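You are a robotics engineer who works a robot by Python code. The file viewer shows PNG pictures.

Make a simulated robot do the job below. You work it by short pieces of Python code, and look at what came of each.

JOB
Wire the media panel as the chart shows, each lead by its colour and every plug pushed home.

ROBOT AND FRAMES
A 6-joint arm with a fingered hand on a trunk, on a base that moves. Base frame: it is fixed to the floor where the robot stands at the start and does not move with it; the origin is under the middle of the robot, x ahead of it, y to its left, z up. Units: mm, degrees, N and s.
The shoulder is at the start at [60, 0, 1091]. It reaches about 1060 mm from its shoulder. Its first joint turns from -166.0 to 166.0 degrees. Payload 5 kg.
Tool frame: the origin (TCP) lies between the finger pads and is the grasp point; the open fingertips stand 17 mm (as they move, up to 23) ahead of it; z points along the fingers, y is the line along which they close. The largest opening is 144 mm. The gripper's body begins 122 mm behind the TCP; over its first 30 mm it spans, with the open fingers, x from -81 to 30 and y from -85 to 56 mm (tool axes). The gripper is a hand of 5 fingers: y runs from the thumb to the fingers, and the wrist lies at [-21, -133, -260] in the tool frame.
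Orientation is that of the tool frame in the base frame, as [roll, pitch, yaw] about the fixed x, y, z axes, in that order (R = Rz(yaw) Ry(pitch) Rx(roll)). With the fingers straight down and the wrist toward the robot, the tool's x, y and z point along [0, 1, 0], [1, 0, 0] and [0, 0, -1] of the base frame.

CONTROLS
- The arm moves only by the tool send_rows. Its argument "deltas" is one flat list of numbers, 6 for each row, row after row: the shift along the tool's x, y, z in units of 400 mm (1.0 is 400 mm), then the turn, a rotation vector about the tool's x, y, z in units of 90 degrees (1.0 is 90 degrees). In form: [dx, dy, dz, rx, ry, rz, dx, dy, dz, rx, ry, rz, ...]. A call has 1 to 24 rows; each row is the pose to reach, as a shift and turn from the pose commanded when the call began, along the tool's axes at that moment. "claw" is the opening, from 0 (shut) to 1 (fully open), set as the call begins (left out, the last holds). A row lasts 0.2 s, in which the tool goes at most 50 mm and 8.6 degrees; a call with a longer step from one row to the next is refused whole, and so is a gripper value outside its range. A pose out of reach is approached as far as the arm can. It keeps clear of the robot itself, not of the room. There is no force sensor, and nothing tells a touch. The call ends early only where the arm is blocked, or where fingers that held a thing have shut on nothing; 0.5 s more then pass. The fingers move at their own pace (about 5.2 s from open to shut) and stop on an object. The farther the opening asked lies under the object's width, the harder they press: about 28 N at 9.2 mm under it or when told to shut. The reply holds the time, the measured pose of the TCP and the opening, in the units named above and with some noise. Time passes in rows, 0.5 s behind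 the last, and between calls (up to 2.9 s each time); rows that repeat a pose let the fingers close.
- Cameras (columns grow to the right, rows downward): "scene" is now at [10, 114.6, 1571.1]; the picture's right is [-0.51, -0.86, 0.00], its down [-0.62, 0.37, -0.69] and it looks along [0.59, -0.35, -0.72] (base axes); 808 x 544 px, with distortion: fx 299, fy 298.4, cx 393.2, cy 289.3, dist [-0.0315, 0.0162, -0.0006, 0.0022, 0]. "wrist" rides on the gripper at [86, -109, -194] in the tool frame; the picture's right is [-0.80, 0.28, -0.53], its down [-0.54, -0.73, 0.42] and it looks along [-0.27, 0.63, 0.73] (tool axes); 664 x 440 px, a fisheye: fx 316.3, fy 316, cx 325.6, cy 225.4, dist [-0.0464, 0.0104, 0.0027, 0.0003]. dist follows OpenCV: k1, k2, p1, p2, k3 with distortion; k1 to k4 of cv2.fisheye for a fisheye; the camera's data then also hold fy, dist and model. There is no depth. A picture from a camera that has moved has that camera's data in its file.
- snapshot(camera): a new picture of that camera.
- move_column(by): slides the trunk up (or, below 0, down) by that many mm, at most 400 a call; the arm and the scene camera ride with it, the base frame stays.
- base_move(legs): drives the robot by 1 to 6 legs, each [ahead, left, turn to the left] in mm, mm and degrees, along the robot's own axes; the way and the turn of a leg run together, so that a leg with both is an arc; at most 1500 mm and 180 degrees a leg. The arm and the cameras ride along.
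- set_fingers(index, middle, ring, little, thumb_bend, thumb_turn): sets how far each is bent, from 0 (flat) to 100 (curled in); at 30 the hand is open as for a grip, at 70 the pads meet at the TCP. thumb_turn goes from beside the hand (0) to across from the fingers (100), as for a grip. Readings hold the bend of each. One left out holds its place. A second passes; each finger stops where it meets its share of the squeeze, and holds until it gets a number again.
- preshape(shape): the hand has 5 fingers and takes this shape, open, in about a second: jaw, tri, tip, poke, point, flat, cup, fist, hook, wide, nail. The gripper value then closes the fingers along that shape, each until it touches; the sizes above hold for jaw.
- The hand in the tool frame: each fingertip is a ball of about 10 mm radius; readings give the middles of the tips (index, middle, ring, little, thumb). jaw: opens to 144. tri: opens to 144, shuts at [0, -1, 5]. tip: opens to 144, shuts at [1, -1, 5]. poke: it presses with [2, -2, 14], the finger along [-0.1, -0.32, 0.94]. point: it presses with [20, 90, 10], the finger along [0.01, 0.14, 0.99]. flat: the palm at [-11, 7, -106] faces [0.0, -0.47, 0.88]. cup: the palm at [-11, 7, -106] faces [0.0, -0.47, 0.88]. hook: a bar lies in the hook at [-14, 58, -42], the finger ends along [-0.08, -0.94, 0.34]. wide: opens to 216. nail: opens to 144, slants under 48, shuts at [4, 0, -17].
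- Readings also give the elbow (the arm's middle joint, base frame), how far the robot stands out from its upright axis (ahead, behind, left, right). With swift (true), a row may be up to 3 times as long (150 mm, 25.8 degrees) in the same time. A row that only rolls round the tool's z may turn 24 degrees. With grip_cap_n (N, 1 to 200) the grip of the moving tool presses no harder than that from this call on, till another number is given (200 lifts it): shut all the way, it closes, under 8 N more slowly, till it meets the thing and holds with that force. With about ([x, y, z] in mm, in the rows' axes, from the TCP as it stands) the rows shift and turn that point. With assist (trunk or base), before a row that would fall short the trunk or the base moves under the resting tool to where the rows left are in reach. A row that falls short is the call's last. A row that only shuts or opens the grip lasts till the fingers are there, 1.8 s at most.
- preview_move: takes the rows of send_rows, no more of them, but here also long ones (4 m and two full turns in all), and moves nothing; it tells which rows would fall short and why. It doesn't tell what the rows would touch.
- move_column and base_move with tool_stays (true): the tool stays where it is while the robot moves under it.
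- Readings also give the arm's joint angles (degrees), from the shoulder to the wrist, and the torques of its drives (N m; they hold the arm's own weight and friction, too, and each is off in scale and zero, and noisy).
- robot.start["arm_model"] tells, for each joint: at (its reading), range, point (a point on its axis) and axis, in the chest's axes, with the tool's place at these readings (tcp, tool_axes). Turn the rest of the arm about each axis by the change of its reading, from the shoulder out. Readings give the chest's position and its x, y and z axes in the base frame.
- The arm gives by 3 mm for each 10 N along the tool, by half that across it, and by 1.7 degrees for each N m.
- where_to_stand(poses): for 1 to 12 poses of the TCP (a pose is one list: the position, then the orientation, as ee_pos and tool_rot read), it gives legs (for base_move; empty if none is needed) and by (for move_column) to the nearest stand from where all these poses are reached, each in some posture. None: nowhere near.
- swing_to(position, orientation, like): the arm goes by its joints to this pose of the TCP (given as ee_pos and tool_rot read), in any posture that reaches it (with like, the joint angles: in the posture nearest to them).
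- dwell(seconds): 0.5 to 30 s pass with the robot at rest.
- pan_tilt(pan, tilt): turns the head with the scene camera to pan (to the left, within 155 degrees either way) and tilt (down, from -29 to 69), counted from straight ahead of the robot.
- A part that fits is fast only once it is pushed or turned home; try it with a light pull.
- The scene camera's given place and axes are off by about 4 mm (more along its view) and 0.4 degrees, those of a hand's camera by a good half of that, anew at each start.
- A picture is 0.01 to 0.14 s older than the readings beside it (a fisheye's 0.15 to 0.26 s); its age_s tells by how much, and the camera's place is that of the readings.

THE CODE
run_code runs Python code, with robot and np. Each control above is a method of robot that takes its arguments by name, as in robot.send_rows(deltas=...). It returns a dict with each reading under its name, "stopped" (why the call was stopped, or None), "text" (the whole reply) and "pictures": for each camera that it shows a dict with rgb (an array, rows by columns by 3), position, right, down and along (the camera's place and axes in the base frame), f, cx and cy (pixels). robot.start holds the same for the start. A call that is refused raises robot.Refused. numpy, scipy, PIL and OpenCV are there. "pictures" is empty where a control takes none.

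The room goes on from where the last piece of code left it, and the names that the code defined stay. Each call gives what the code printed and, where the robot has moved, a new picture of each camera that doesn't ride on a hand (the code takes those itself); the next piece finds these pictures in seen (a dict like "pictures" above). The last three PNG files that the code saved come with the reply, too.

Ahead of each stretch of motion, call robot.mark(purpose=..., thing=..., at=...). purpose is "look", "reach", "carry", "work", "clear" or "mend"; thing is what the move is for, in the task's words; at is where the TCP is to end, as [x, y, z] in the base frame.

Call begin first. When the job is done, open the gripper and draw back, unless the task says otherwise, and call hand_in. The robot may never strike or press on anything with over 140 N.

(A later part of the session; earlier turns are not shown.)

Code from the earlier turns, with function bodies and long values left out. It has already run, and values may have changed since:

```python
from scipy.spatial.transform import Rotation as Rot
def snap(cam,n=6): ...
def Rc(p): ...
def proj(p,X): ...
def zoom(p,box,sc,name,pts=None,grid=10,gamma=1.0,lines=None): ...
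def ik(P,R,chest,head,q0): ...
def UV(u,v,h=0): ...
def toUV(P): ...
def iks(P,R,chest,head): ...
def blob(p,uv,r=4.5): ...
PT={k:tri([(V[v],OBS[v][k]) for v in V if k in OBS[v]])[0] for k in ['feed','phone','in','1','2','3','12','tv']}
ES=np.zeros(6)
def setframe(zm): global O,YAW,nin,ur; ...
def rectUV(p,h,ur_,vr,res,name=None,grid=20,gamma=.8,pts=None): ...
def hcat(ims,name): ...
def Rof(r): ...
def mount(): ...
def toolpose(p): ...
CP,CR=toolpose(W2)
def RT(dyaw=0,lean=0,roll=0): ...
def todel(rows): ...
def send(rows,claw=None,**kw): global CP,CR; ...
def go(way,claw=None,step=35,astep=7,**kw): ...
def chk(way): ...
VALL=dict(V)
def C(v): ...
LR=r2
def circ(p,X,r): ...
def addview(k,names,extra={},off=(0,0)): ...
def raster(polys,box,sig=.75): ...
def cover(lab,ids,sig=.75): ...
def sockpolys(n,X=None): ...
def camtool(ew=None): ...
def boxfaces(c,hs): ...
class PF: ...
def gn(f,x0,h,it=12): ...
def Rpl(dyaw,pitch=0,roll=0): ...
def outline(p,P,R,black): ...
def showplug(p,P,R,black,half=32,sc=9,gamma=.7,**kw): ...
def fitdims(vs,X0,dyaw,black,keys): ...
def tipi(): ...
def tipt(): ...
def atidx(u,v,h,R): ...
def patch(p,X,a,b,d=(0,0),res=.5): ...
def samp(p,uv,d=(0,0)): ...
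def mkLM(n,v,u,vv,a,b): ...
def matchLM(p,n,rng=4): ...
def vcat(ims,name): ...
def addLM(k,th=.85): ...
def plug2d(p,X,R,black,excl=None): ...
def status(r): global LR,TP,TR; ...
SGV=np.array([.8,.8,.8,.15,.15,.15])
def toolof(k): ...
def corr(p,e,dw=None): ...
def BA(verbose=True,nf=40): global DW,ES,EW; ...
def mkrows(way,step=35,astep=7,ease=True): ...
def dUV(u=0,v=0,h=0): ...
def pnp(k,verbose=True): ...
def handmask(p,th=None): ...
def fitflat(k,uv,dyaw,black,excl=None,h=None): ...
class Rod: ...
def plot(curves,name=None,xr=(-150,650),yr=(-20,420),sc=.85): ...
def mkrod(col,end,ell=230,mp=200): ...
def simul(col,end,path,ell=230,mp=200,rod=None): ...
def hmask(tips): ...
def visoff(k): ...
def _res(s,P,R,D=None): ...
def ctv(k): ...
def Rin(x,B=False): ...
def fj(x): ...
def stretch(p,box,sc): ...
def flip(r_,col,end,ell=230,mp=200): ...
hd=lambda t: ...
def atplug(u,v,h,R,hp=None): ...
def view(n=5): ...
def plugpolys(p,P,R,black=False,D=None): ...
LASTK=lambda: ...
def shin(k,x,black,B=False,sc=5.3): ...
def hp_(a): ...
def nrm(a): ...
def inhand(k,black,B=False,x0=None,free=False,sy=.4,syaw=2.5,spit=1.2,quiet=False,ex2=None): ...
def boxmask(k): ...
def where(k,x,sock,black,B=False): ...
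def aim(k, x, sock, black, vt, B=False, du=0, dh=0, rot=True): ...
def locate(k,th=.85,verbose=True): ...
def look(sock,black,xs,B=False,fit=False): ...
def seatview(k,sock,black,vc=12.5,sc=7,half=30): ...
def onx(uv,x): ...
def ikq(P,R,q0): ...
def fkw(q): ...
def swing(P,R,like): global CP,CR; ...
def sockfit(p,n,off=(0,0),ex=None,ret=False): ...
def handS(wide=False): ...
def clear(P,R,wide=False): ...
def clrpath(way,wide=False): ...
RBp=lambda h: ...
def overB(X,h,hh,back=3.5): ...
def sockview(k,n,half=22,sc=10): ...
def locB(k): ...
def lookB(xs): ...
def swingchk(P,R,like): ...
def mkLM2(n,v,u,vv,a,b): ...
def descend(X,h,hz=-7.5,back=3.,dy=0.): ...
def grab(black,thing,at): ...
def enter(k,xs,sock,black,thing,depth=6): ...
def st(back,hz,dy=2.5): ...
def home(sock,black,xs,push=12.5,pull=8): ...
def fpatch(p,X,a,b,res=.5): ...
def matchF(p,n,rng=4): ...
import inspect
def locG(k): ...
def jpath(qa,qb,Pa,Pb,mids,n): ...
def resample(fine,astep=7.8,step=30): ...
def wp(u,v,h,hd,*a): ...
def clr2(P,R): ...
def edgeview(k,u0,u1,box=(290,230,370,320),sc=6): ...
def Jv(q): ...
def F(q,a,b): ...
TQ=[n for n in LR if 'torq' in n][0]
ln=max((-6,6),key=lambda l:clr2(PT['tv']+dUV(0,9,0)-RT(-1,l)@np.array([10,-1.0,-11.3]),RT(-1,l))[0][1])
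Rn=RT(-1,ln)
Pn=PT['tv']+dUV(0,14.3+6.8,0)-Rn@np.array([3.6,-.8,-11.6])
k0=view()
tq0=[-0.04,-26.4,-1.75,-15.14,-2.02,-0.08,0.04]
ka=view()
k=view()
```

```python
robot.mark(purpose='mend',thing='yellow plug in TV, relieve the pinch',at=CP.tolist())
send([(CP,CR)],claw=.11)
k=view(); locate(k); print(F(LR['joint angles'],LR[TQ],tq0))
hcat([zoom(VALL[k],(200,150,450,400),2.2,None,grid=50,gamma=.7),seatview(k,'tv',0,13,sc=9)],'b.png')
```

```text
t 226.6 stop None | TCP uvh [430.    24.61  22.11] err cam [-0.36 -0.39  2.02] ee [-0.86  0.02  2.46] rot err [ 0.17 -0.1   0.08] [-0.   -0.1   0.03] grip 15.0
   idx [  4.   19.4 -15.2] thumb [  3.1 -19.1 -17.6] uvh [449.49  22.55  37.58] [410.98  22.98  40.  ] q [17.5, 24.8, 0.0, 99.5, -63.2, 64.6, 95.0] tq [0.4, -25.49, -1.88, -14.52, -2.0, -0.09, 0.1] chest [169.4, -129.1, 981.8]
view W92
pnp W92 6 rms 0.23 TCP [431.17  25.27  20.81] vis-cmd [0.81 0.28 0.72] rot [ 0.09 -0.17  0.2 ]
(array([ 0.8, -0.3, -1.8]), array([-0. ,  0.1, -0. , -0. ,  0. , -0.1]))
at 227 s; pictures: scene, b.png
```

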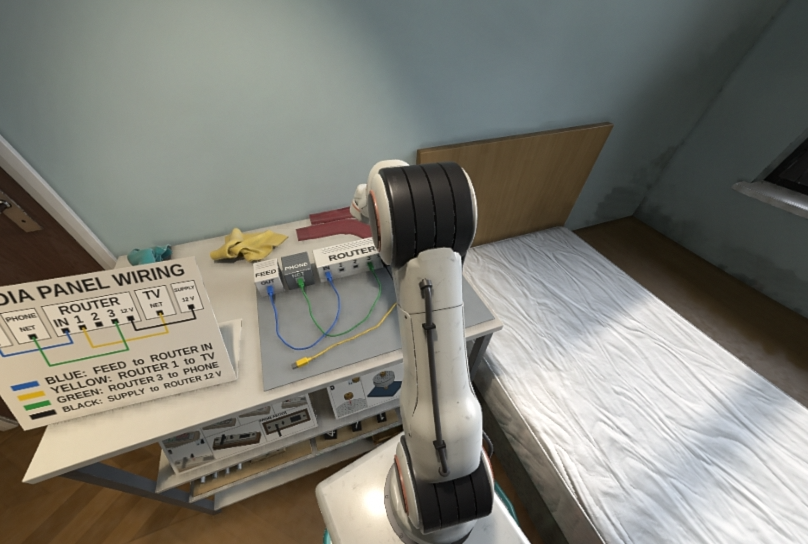

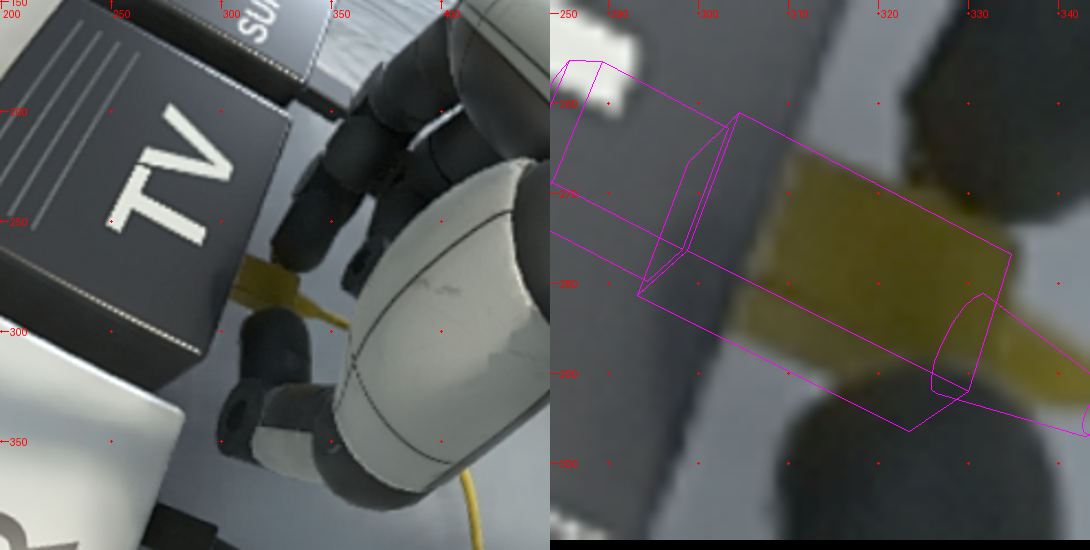

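```python
robot.mark(purpose='work',thing='yellow plug in TV, pull test',at=(CP+dUV(0,2,0)).tolist())
P1=CP+dUV(0,-3,0); send([(P1,CR),(P1,CR)],claw=0,grip_cap_n=20)
ka=view(); locate(ka); print(F(LR['joint angles'],LR[TQ],tq0))
go([(CP+dUV(0,5.5,0),CR,3)])
k=view(); locate(k); print(F(LR['joint angles'],LR[TQ],tq0))
hcat([seatview(ka,'tv',0,13,sc=9),seatview(k,'tv',0,13,sc=9)],'b.png')
```

```text
t 227.5 stop None | TCP uvh [430.83  23.81  21.86] err cam [0.48 1.81 1.76] ee [0.27 0.28 0.56] rot err [ 0.13 -0.16  0.04] [-0.   -0.1   0.03] grip 8.9
   idx [  4.6  14.3 -15.6] thumb [  3.2 -16.1 -18.3] uvh [445.22  21.08  37.81] [414.8   22.2   40.42] q [17.6, 25.1, 0.0, 99.0, -63.2, 64.7, 94.8] tq [-0.51, -25.58, -1.96, -15.64, -2.19, -0.53, 0.11] chest [169.2, -129.1, 981.8]
view W93
pnp W93 6 rms 0.25 TCP [431.91  23.23  20.55] vis-cmd [1.55 1.24 0.46] rot [ 0.01 -0.27  0.22]
(array([ 0.7, -2.5, -1.6]), array([ 0.4, -0.2,  0. ,  0.1, -0. ,  0. ]))
t 228.5 stop None | TCP uvh [430.83  23.83  21.32] err cam [ 0.47 -3.66  1.23] ee [-1.19 -2.62  2.26] rot err [ 0.09 -0.11 -0.13] [ 0.13 -0.1  -0.27] grip 8.8
   idx [  4.3  14.6 -16.4] thumb [  3.6 -15.1 -17.8] uvh [445.49  21.46  38.06] [415.78  21.85  39.42] q [17.5, 24.6, 0.0, 99.7, -63.3, 64.6, 95.0] tq [2.09, -24.59, -1.86, -11.76, -1.58, 1.73, -0.22] chest [171.4, -129.0, 980.5]
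view W94
pnp W94 6 rms 0.29 TCP [430.61  24.81  20.77] vis-cmd [ 0.25 -2.68  0.68] rot [-0.   -0.09  0.02]
(array([ 0.6,  7.5, -0.6]), array([-0.3, -0.3,  0.2, -0.1, -0.1, -0.1]))
at 229 s; pictures: scene, b.png
```

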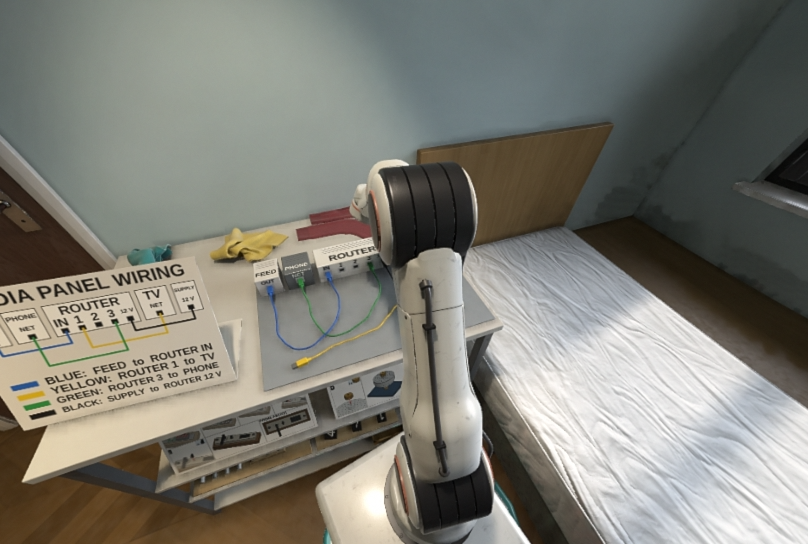

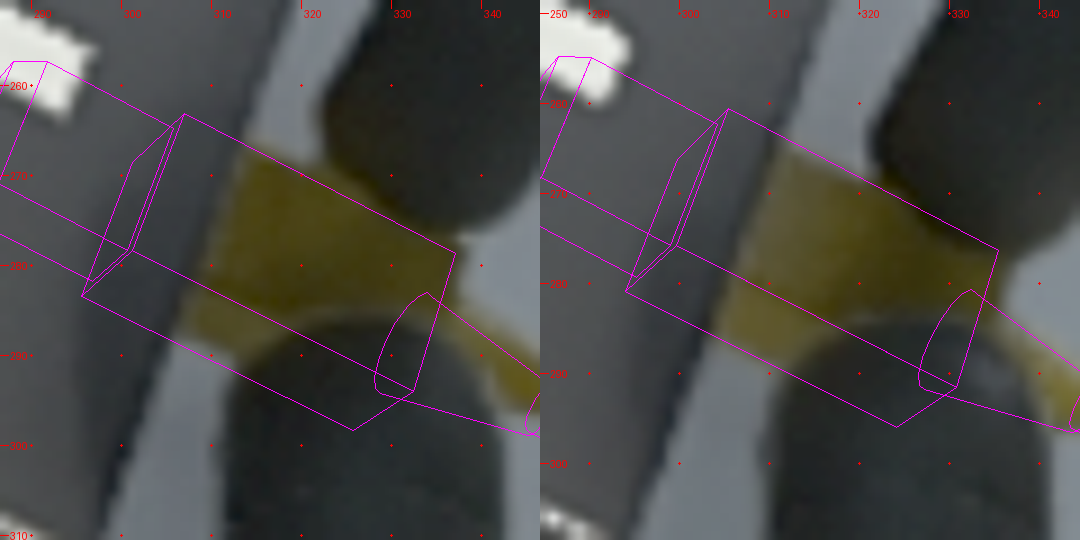

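```python
ka=k
go([(CP+dUV(0,2.5,0),CR,3)])
k=view(); locate(k); print(F(LR['joint angles'],LR[TQ],tq0))
hcat([seatview(ka,'tv',0,13,sc=9),seatview(k,'tv',0,13,sc=9)],'b.png')
```

```text
t 229.2 stop None | TCP uvh [429.63  29.36  21.25] err cam [-0.73 -0.64  1.15] ee [-0.85  0.2   1.36] rot err [ 0.16 -0.19  0.02] [ 0.01 -0.1  -0.07] grip 8.8
   idx [  4.3  14.6 -16.4] thumb [  3.6 -15.1 -17.8] uvh [444.32  27.    37.96] [414.61  27.32  39.36] q [17.5, 24.1, 0.0, 100.5, -63.3, 64.4, 95.3] tq [1.24, -26.1, -2.21, -13.26, -1.93, 0.36, 0.06] chest [170.8, -127.8, 981.4]
view W95
pnp W95 6 rms 0.28 TCP [430.53  28.83  20.4 ] vis-cmd [ 0.17 -1.17  0.31] rot [ 0.04 -0.2   0.1 ]
(array([ 0.9,  2.5, -1.2]), array([-0.2,  0.8, -0.3, -0. ,  0.2, -0.1]))
at 229 s; pictures: scene, b.png
```

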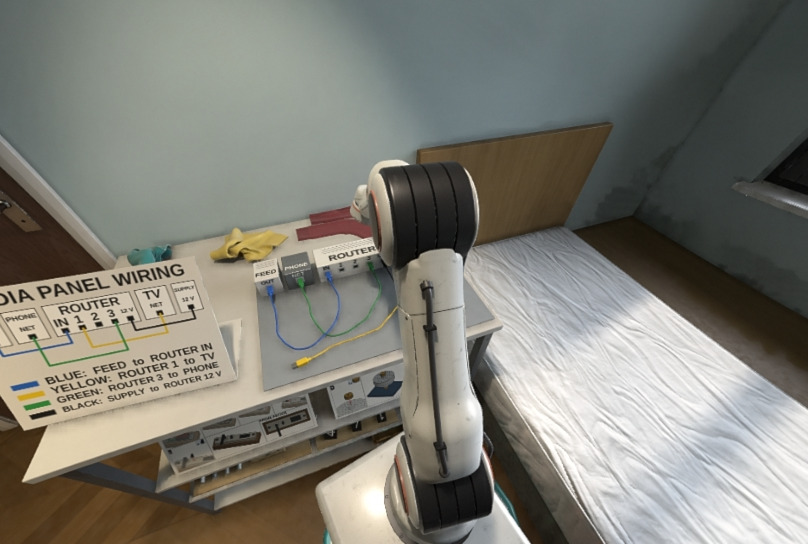

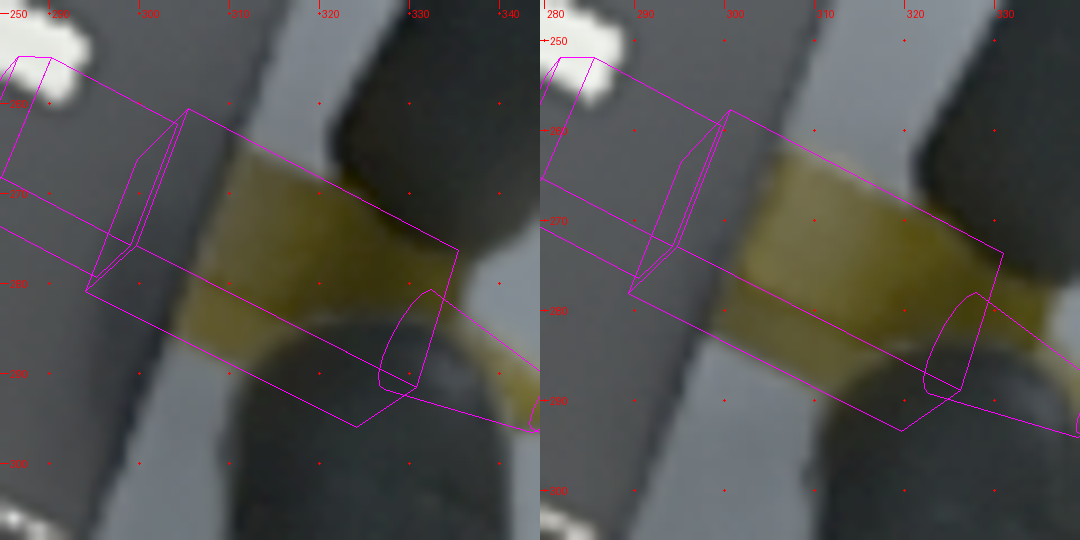

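```python
robot.mark(purpose='mend',thing='yellow plug in TV, press home again',at=(CP+dUV(0,-7,0)).tolist())
go([(CP+dUV(-1.4,-19.5,0),CR,3)],claw=0,grip_cap_n=23)
ka=view(); locate(ka); print(F(LR['joint angles'],LR[TQ],tq0))
hcat([seatview(ka,'tv',0,13,sc=9),seatview('W90','tv',0,13,sc=9)],'b.png')
```

```text
t 231.4 stop None | TCP uvh [429.24  17.09  20.05] err cam [ 0.29  6.59 -0.05] ee [ 1.26  6.06 -0.44] rot err [0.18 0.03 0.55] [0.14 0.   0.53] grip 7.5
   idx [  5.   14.6 -14.8] thumb [ -0.5 -14.5 -18.3] uvh [443.99  14.06  35.23] [414.76  19.12  38.25] q [17.3, 26.3, 0.0, 97.4, -63.1, 65.6, 94.6] tq [-4.33, -26.03, -2.24, -20.59, -2.35, -4.24, 0.62] chest [168.9, -129.1, 982.1]
view W96
pnp W96 5 rms 0.18 TCP [430.03  17.48  21.16] vis-cmd [1.07 6.99 1.07] rot [ 0.16 -0.18  0.66]
(array([ -0.4, -18.4,  -5.9]), array([ 0.3,  0.5, -0.3,  0.2,  0.2,  0.2]))
at 231 s; pictures: scene, b.png
```

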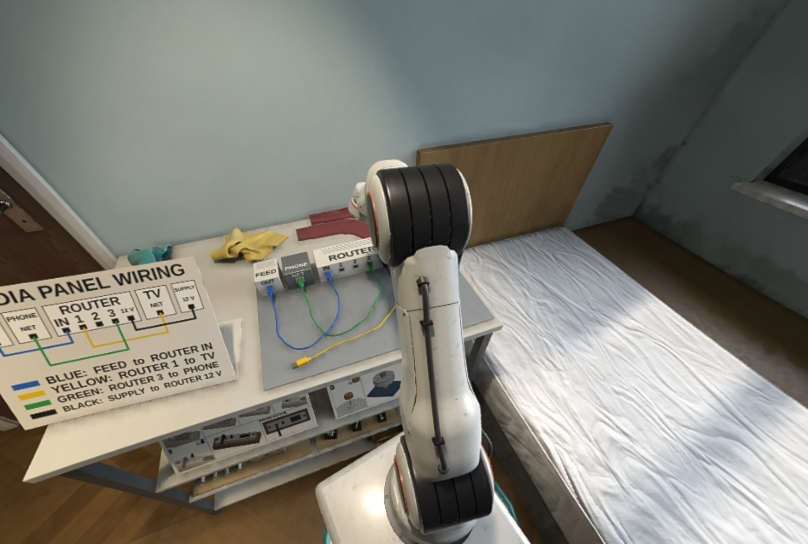

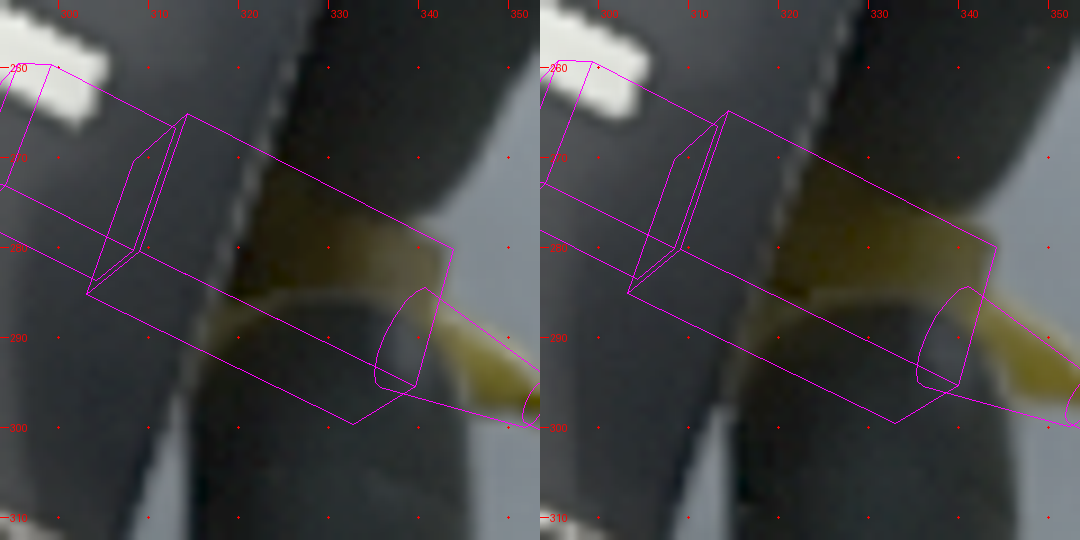

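```python
robot.mark(purpose='work',thing='yellow plug in TV, light pull',at=(CP+dUV(1,13,0)).tolist())
go([(CP+dUV(1.2,14.5,.3),CR,5)],claw=0,grip_cap_n=18)
k=view(); locate(k); print(F(LR['joint angles'],LR[TQ],tq0))
hcat([seatview(k,'tv',0,13,sc=9),seatview('W94','tv',0,13,sc=9)],'a.png')
rectUV(corr(snap('scene'),ES),3,(-100,400),(100,330),.33,'b.png',grid=50)
```

```text
t 232.7 stop None | TCP uvh [430.91  22.4   21.61] err cam [ 0.75 -2.6   1.21] ee [ 0.36 -2.19  0.46] rot err [ 0.13 -0.08 -0.16] [ 0.03 -0.   -0.27] grip 7.8
   idx [  5.5  13.8 -16.3] thumb [  2.6 -15.1 -18. ] uvh [444.79  18.8   38.36] [415.86  21.45  39.81] q [17.5, 24.9, 0.0, 99.3, -63.2, 64.6, 94.8] tq [2.71, -25.59, -2.25, -11.23, -1.7, 1.66, -0.23] chest [170.4, -128.5, 980.9]
view W97
pnp W97 6 rms 0.33 TCP [430.45  21.69  20.55] vis-cmd [ 0.29 -3.3   0.16] rot [ 0.03 -0.05 -0.02]
(array([ 1.1,  8.1, -0.3]), array([-0.4,  0.6, -0.2, -0.1,  0.1, -0.1]))
at 233 s; pictures: scene, a.png, b.png
```

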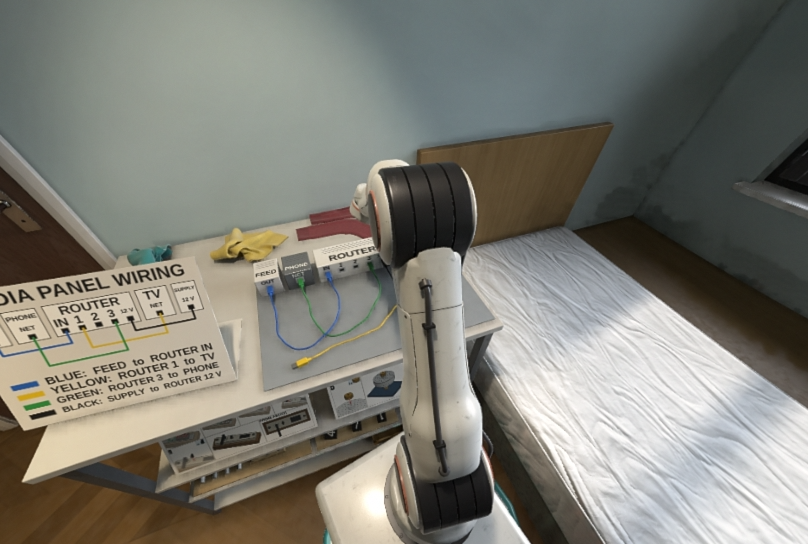

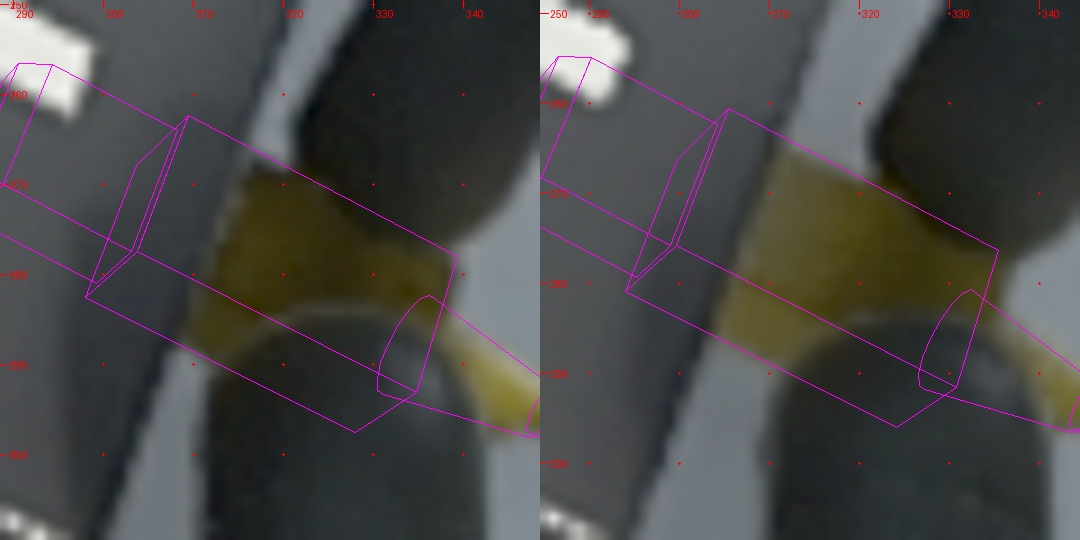

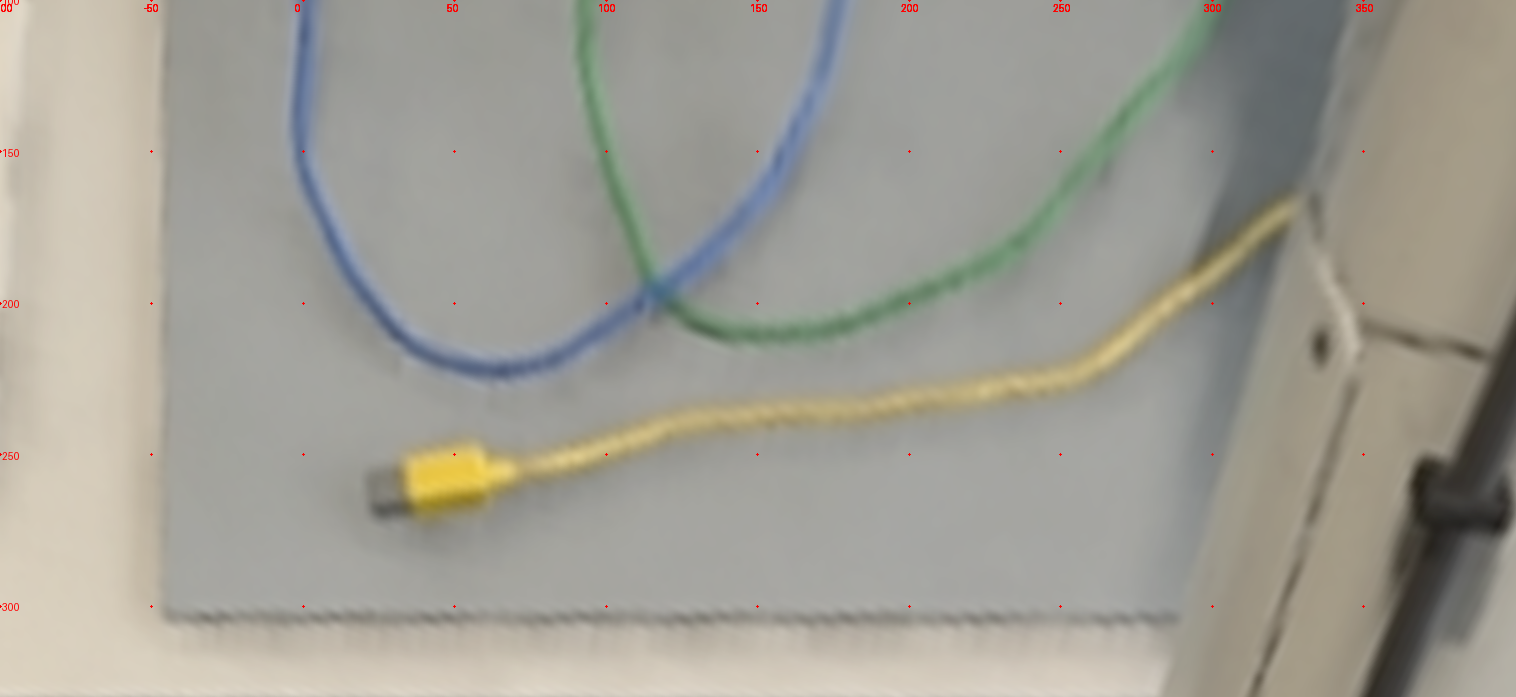

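```python
HP=np.array([6,-1.3,-10.7])
way=[(CP+dUV(0,10,30),CR,16),(UV(340,110,80),RT(25)),(UV(170,215,70),RT(70)),wp(47,259,46,100)]
way2=[wp(47,259,3,100),wp(50,258,30,100),wp(100,190,90,85),wp(170,110,80,45),wp(208,62,56,10),wp(213,48,34,0)]
q=np.array(LR['joint angles'])
for P,R in mkrows(way+way2):
    q,e=ikq(P,R,q); c=clear(P,R); print(toUV(P).round(),q.round(),round(e,1),np.round(c[0::2]),c[3])
print(robot.preview_move(deltas=todel([w[:2] for w in way+way2]))['text'])
```

```text
[430.  26.  29.] [ 17.  24.   0. 100. -63.  65.  94.] 0.0 [ 13. 327.  34.] wrist
[430.  32.  44.] [ 17.  22.   0. 100. -63.  67.  93.] 0.0 [ 19. 328.  50.] wrist
[427.  40.  56.] [ 17.  19.   0. 102. -63.  65.  89.] 0.0 [ 28. 329.  61.] wrist
[409.  58.  66.] [ 16.  15.   0. 107. -62.  63.  85.] 0.0 [ 45. 320.  71.] wrist
[380.  81.  75.] [ 14.   9.   0. 112. -62.  61.  82.] 0.0 [ 66. 302.  80.] camera
[350. 103.  80.] [ 11.   4.   0. 118. -61.  59.  78.] 0.0 [ 83. 264.  85.] camera
[324. 121.  80.] [  9.  -0.   0. 122. -60.  56.  75.] 0.0 [ 95. 236.  85.] camera
[299. 139.  79.] [  7.  -5.   0. 127. -59.  53.  73.] 0.0 [107. 216.  84.] camera
[273. 157.  78.] [  4.  -9.   0. 132. -58.  49.  70.] 0.0 [120. 204.  83.] camera
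[247. 174.  77.] [  1. -13.   0. 136. -57.  46.  67.] 0.0 [133. 199.  82.] camera
[220. 190.  75.] [ -2. -16.   0. 139. -55.  44.  64.] 0.0 [145. 200.  80.] camera
[194. 204.  72.] [ -5. -19.   0. 142. -53.  41.  61.] 0.0 [155. 207.  77.] camera
[167. 216.  70.] [ -8. -21.   0. 144. -51.  39.  57.] 0.0 [164. 216.  75.] camera
[134. 229.  66.] [-12. -22.   0. 145. -50.  37.  55.] 0.0 [174. 193.  71.] palm
[ 98. 241.  60.] [-17. -22.   0. 146. -49.  35.  54.] 0.0 [184. 157.  65.] palm
[ 69. 251.  51.] [-20. -22.   0. 147. -48.  31.  53.] 0.0 [192. 124.  56.] index
[ 53. 256.  38.] [-20. -20.   0. 147. -43.  26.  46.] 3.3 [196. 103.  43.] index
[ 53. 257.   4.] [-20. -14.   0. 147. -47.  21.  51.] 11.0 [195.  97.   9.] index
[ 54. 256.  10.] [-19. -15.   0. 147. -45.  22.  48.] 10.1 [194.  99.  15.] index
[ 64. 247.  40.] [-19. -20.   0. 147. -44.  26.  47.] 0.7 [186. 113.  45.] index
[ 83. 220.  65.] [-15. -19.   0. 143. -42.  30.  43.] 0.0 [166. 133.  70.] palm
[103. 194.  79.] [-12. -17.   0. 139. -42.  32.  43.] 0.0 [145. 151.  84.] palm
[117. 177.  79.] [-11. -14.   0. 136. -47.  35.  51.] 0.0 [129. 167.  84.] palm
[130. 162.  78.] [-10. -11.   0. 134. -52.  39.  58.] 0.0 [116. 165.  83.] camera
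[143. 148.  76.] [-10.  -8.   0. 131. -55.  43.  64.] 0.0 [103. 144.  81.] camera
[155. 136.  74.] [ -9.  -5.   0. 129. -58.  47.  70.] 0.0 [ 93. 125.  79.] camera
[166. 124.  72.] [ -9.  -2.   0. 126. -60.  52.  74.] 0.0 [ 84. 110.  77.] camera
[175. 113.  69.] [ -9.   1.   0. 122. -61.  56.  78.] 0.0 [ 76. 100.  74.] camera
[184. 103.  67.] [ -8.   5.   0. 119. -62.  61.  82.] 0.0 [68. 96. 72.] camera
[192.  94.  63.] [ -8.   8.   0. 116. -63.  66.  85.] 0.0 [ 62. 101.  68.] camera
[199.  86.  59.] [ -7.  11.   0. 112. -63.  70.  87.] 0.0 [ 57. 112.  64.] camera
[205.  77.  53.] [ -7.  15.   0. 108. -63.  75.  90.] 0.0 [ 52. 129.  58.] camera
[210.  68.  46.] [ -6.  19.   0. 104. -63.  80.  92.] 0.0 [ 46. 125.  51.] wrist
[213.  59.  33.] [ -6.  23.   0.  99. -63.  84.  95.] 0.0 [ 41. 116.  38.] wrist
[214.  55.  25.] [ -5.  26.   0.  97. -63.  86.  97.] 0.0 [ 38. 113.  30.] wrist
[214.  54.  23.] [ -5.  26.   0.  97. -63.  86.  97.] 0.0 [ 38. 113.  28.] wrist
would fall short: row 4, 5, 6 (row 4: joint 3 at its end (1 is at the shoulder); short by 33.0 mm and 8.0 degrees; another posture of the arm reaches the last pose; with assist the robot looks for a place from which the rows are in reach)
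fingertips at the last pose, as now bent (base frame): [[784.0, -229.0, 848.0], [770.0, -209.0, 915.0], [747.0, -202.0, 925.0], [731.0, -197.0, 932.0], [787.0, -200.0, 850.0]]
at 233 s; pictures: scene
```

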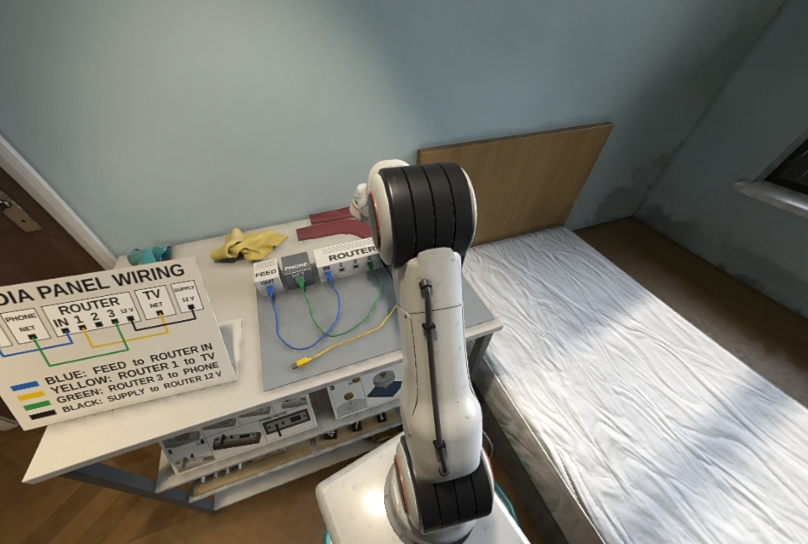

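```python
ch0=np.array(LR['chest position']); hd=LR['robot x, y, heading'][2]
for d in ([0,0,-50],[0,0,-80],[0,0,-110],[0,0,200],[-40,0,0],[-60,0,0]):
    o=[]
    for P,R in (wp(47,259,46,100),wp(47,259,2,100),wp(213,13,32,0)):
        q,e=ik(P,R,ch0+d,hd,[-15,-10,0,135,-50,40,55]); o.append((q.round(),round(e,1)))
    print(d,o)
pose=lambda P,R:P.tolist()+Rot.from_matrix(R).as_euler('xyz',degrees=True).tolist()
print(robot.where_to_stand(poses=[pose(*w) for w in (wp(47,259,46,100),wp(47,259,2,100),wp(213,13,32,0))])['text'])
print(LR['text'])
```

```text
[0, 0, -50] [(array([-20., -25.,   0., 144., -34.,  33.,  31.]), np.float64(0.0)), (array([-20., -20.,   0., 147., -40.,  25.,  41.]), np.float64(2.9)), (array([ -4.,  28.,   0.,  87., -65.,  94.,  88.]), np.float64(0.0))]
[0, 0, -80] [(array([-20., -28.,   0., 141., -32.,  38.,  25.]), np.float64(0.0)), (array([-20., -24.,   0., 145., -36.,  30.,  34.]), np.float64(0.0)), (array([ -4.,  26.,   0.,  85., -66.,  98.,  84.]), np.float64(0.0))]
[0, 0, -110] [(array([-20., -29.,   0., 138., -31.,  44.,  21.]), np.float64(0.0)), (array([-20., -27.,   0., 143., -33.,  36.,  28.]), np.float64(0.0)), (array([ -4.,  25.,   0.,  82., -68., 102.,  80.]), np.float64(0.0))]
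[0, 0, 200] [(array([ -20.,   20.,    0.,  147., -153.,   26.,  158.]), np.float64(15.9)), (array([-20.,  30.,   0., 147.,  32., -38.,   7.]), np.float64(6.0)), (array([ -4.,  50.,   0.,  90., -62.,  69., 114.]), np.float64(0.0))]
[-40, 0, 0] [(array([-17., -13.,   0., 143., -41.,  21.,  43.]), np.float64(0.0)), (array([-17.,  -7.,   0., 145., -61.,  14.,  68.]), np.float64(0.0)), (array([ -4.,  37.,   0.,  79., -64.,  92.,  90.]), np.float64(0.0))]
[-60, 0, 0] [(array([-16., -10.,   0., 140., -40.,  20.,  42.]), np.float64(0.0)), (array([-16.,  -4.,   0., 142., -60.,  13.,  66.]), np.float64(0.0)), (array([ -4.,  41.,   0.,  74., -65.,  94.,  88.]), np.float64(0.0))]
legs: [[0.0, -75.0, 0.0]]
by: 0.0
time: 232.7
ee_pos: [773.8, -432.2, 829.1]
tool_rot: [-180.0, -6.0, -10.9]
grip_width: 7.8
shape: nail
bend: [74.0, 100.0, 100.0, 100.0, 53.0, 100.0]
fingertips: [[5.5, 13.8, -16.3], [-11.8, -2.4, -82.3], [-35.2, -5.6, -92.7], [-51.9, -8.5, -99.8], [2.6, -15.1, -18.0]]
joint angles: [17.5, 24.9, 0.0, 99.3, -63.2, 64.6, 94.8]
joint torques: [2.71, -25.59, -2.25, -11.23, -1.7, 1.66, -0.23]
elbow: [405.2, -184.9, 1286.3]
joints allow a turn about the tool's z of: [150.0, -50.0]
trunk travel left (down, up): [-390.0, 200.0]
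robot x, y, heading: [170.0, -129.0, -0.1]
stands out: [711.0, 319.0, 319.0, 380.0]
chest position: [170.4, -128.5, 980.9]
chest axes: [[1.0, 0.0015, -0.0016], [-0.0015, 1.0, 0.0003], [0.0016, -0.0003, 1.0]]
head pan, tilt: [-30.5, 46.4]
at 233 s; pictures: scene
```

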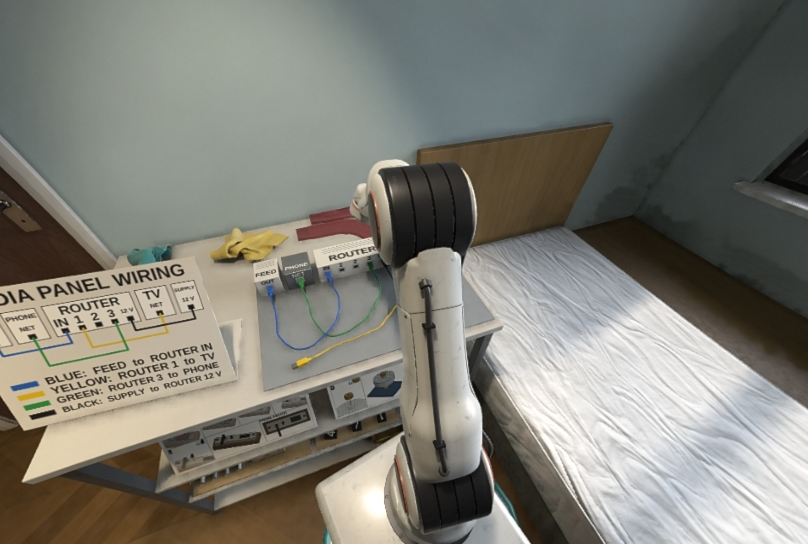

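```python
for w in (wp(47,259,46,100),wp(47,259,2,100),wp(47,266,2,103),wp(47,266,46,103)):
    print(robot.preview_move(deltas=todel([x[:2] for x in way[:-1]+[w]]))['text'].split('\n')[0])
for d in ([-35,0,-50],[-50,-30,0],[-40,-40,0],[0,-75,0]):
    o=[]
    for P,R in (wp(47,259,46,100),wp(47,259,2,100),wp(213,13,32,0)):
        q,e=ik(P,R,ch0+d,hd,[-15,-10,0,135,-50,40,55]); o.append((q.round(),round(e,1)))
    print(d,o)
```

```text
would fall short: row 4 (row 4: joint 3 at its end (1 is at the shoulder); short by 33.0 mm and 8.0 degrees; the last pose is in reach with the trunk moved by -50.0 mm; with assist the robot looks for a place from which the rows are in reach)
would fall short: row 4 (row 4: joint 3 at its end (1 is at the shoulder); short by 95.0 mm and 19.0 degrees; the last pose is in reach with the trunk moved by -100.0 mm; with assist the robot looks for a place from which the rows are in reach)
would fall short: row 4 (row 4: joint 3 at its end (1 is at the shoulder); short by 100.0 mm and 23.0 degrees; no clear posture reaches the last pose from here; it does with the base -71.0 mm ahead and 71.0 to the left; it does with the tool turned by [-1.0, 15.0, 0.0] degrees about the base axes; with assist the robot looks for a place from which the rows are in reach)
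would fall short: row 4 (row 4: joint 3 at its end (1 is at the shoulder); short by 67.0 mm and 16.0 degrees; the last pose is in reach with the trunk moved by -50.0 mm; with assist the robot looks for a place from which the rows are in reach)
[-35, 0, -50] [(array([-18., -19.,   0., 140., -32.,  30.,  29.]), np.float64(0.0)), (array([-18., -15.,   0., 143., -39.,  22.,  41.]), np.float64(0.0)), (array([ -4.,  34.,   0.,  78., -66.,  97.,  84.]), np.float64(0.0))]
[-50, -30, 0] [(array([-22., -10.,   0., 139., -47.,  23.,  52.]), np.float64(0.0)), (array([-22.,  -4.,   0., 142., -65.,  17.,  74.]), np.float64(0.0)), (array([ -7.,  39.,   0.,  76., -65.,  95.,  90.]), np.float64(0.0))]
[-40, -40, 0] [(array([-24., -11.,   0., 140., -49.,  25.,  55.]), np.float64(0.0)), (array([-24.,  -5.,   0., 143., -67.,  19.,  76.]), np.float64(0.0)), (array([ -8.,  38.,   0.,  78., -64.,  95.,  91.]), np.float64(0.0))]
[0, -75, 0] [(array([-34., -14.,   0., 143., -56.,  31.,  65.]), np.float64(0.0)), (array([-34.,  -8.,   0., 145., -70.,  25.,  83.]), np.float64(0.0)), (array([-11.,  33.,   0.,  87., -63.,  94.,  96.]), np.float64(0.0))]
at 233 s; pictures: scene
```

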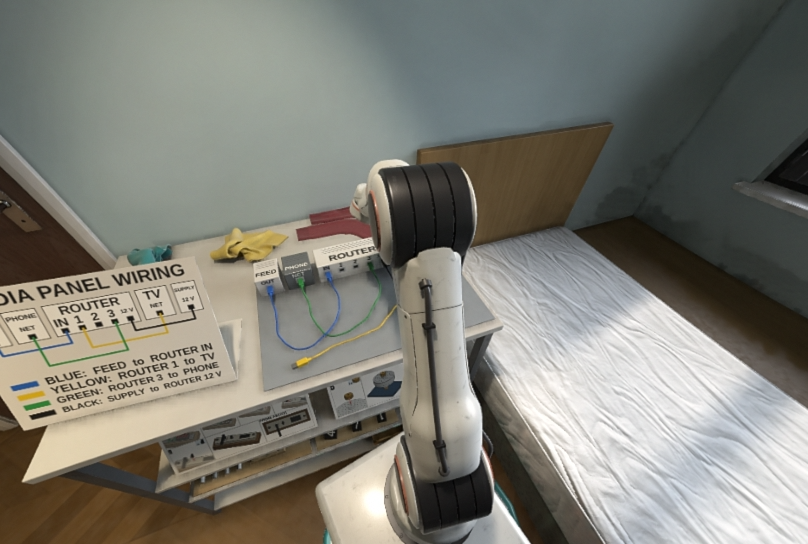

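```python
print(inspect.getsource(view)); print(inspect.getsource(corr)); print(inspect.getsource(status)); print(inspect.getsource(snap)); print(SGV)
robot.mark(purpose='clear',thing='yellow plug in TV',at=(CP+dUV(0,8,38)).tolist())
P1=CP+dUV(0,-2.5,0); send([(P1,CR),(P1,CR)],claw=.145)
go([(CP+dUV(0,10,38),CR,18)])
k=view(); locate(k); kA=k; A0=dict(LR)
robot.mark(purpose='reach',thing='yellow lead, left plug',at=wp(47,259,3,100)[0].tolist())
r=robot.base_move(legs=[[-70,-25,0]]); r.pop('pictures',None)
yaw=lambda a:np.arctan2(a['chest axes'][0][1],a['chest axes'][0][0])
Rz=Rot.from_euler('z',yaw(r)-yaw(A0)).as_matrix(); dch=np.array(r['chest position'])-A0['chest position']; dch[2]=0
CP=Rz@(CP-A0['chest position'])+A0['chest position']+dch; CR=Rz@CR
status(r); print(r['robot x, y, heading'],dch)
k=view(); locate(k); print(DW[kA],DW[k])
hcat([zoom(VALL[k],(0,0,664,440),1.5,None,grid=50,gamma=.7),seatview(k,'tv',0,13,sc=9)],'a.png')
```

```text
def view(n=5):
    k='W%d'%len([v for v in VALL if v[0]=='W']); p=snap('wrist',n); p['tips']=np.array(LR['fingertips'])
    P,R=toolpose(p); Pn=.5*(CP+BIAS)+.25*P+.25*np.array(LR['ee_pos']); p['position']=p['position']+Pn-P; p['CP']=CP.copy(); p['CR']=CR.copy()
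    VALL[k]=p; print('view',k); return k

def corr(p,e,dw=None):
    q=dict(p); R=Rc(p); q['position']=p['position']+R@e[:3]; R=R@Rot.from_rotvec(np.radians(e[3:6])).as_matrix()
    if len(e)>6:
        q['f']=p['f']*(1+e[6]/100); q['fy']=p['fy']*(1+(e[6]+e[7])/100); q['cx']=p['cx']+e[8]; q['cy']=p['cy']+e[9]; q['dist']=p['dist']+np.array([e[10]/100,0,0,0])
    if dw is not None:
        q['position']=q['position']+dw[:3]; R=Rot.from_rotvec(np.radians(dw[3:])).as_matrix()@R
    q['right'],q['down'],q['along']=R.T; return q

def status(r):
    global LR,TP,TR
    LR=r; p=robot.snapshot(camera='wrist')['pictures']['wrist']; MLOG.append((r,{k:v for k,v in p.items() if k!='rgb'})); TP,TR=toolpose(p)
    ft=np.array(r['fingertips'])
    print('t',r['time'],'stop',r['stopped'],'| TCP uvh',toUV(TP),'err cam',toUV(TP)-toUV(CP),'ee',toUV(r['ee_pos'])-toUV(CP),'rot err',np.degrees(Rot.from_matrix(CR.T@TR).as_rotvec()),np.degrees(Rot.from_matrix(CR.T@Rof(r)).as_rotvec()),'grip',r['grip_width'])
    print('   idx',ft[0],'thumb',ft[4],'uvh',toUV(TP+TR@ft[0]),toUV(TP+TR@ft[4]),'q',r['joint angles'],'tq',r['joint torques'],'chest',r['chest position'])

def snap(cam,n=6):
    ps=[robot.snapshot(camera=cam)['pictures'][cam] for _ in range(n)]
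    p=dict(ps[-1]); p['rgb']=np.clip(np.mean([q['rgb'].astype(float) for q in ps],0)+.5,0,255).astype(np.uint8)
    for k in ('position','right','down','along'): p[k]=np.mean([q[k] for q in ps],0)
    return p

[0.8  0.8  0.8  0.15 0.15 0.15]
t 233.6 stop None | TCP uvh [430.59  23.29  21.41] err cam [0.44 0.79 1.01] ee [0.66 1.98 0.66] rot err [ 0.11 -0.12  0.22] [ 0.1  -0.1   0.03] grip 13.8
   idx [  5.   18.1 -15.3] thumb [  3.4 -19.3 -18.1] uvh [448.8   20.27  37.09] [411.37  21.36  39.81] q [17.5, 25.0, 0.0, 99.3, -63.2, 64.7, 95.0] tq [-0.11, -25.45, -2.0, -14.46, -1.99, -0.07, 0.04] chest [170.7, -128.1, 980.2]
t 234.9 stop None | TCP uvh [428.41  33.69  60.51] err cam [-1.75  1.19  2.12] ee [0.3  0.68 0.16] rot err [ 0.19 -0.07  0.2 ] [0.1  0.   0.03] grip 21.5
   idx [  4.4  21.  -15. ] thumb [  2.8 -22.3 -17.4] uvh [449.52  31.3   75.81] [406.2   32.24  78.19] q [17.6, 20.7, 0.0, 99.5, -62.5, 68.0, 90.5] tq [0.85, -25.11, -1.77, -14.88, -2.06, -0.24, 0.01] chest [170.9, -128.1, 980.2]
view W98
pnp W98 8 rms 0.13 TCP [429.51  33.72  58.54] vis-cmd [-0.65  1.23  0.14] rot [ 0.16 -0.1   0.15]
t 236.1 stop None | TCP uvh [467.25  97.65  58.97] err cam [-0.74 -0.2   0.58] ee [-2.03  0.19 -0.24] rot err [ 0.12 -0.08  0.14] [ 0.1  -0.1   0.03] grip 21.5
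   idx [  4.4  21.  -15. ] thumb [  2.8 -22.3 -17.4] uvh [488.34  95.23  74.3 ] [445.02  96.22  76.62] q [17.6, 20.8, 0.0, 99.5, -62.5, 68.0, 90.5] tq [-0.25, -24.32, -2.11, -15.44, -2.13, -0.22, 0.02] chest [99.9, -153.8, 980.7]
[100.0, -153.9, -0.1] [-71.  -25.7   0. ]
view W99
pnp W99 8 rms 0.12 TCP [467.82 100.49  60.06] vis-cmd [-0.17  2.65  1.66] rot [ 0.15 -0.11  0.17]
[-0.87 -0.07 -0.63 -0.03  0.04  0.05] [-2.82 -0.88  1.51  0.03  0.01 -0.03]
at 236 s; pictures: scene, a.png
```

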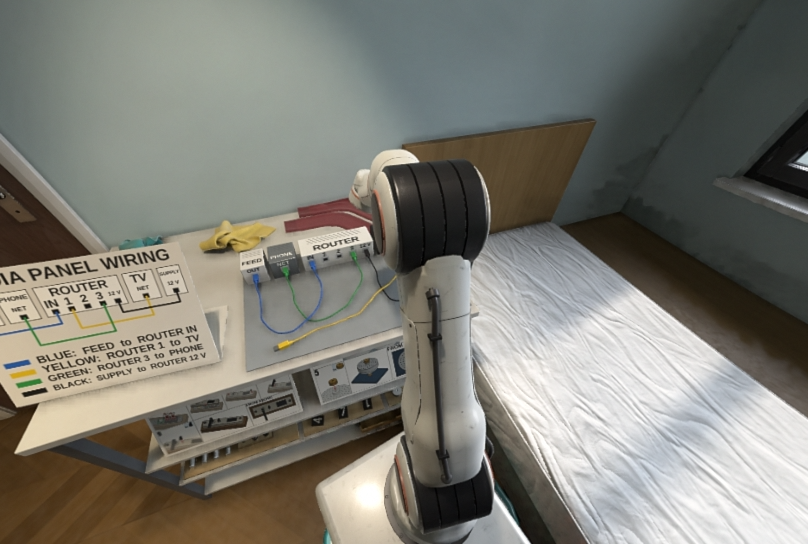

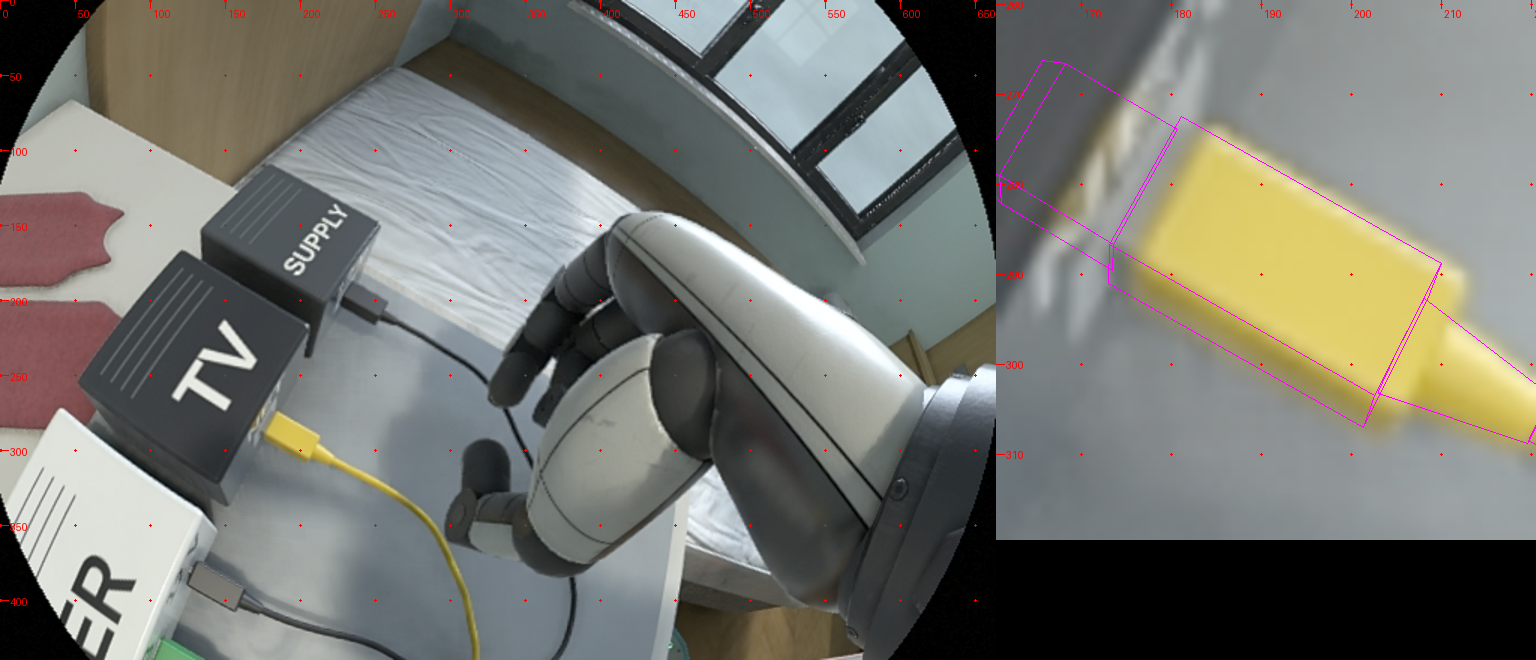

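```python
k=view(); locate(k); print(DW[k])
hcat([seatview(k,'tv',0,13,sc=8),seatview(k,'12',1,12.2,sc=8),seatview(k,'sup',1,12.2,sc=8)],'a.png')
c=proj(C(k),PT['tv'])[0]
hcat([seatview('W98','tv',0,13,sc=8),zoom(VALL[k],(c[0]-25,c[1]-30,c[0]+45,c[1]+30),12,None,gamma=1)],'b.png')
```

```text
view W100
pnp W100 8 rms 0.13 TCP [467.82 100.51  60.04] vis-cmd [-0.17  2.67  1.65] rot [ 0.16 -0.09  0.17]
[-2.89 -0.92  1.54  0.04  0.   -0.03]
at 236 s; pictures: a.png, b.png
```

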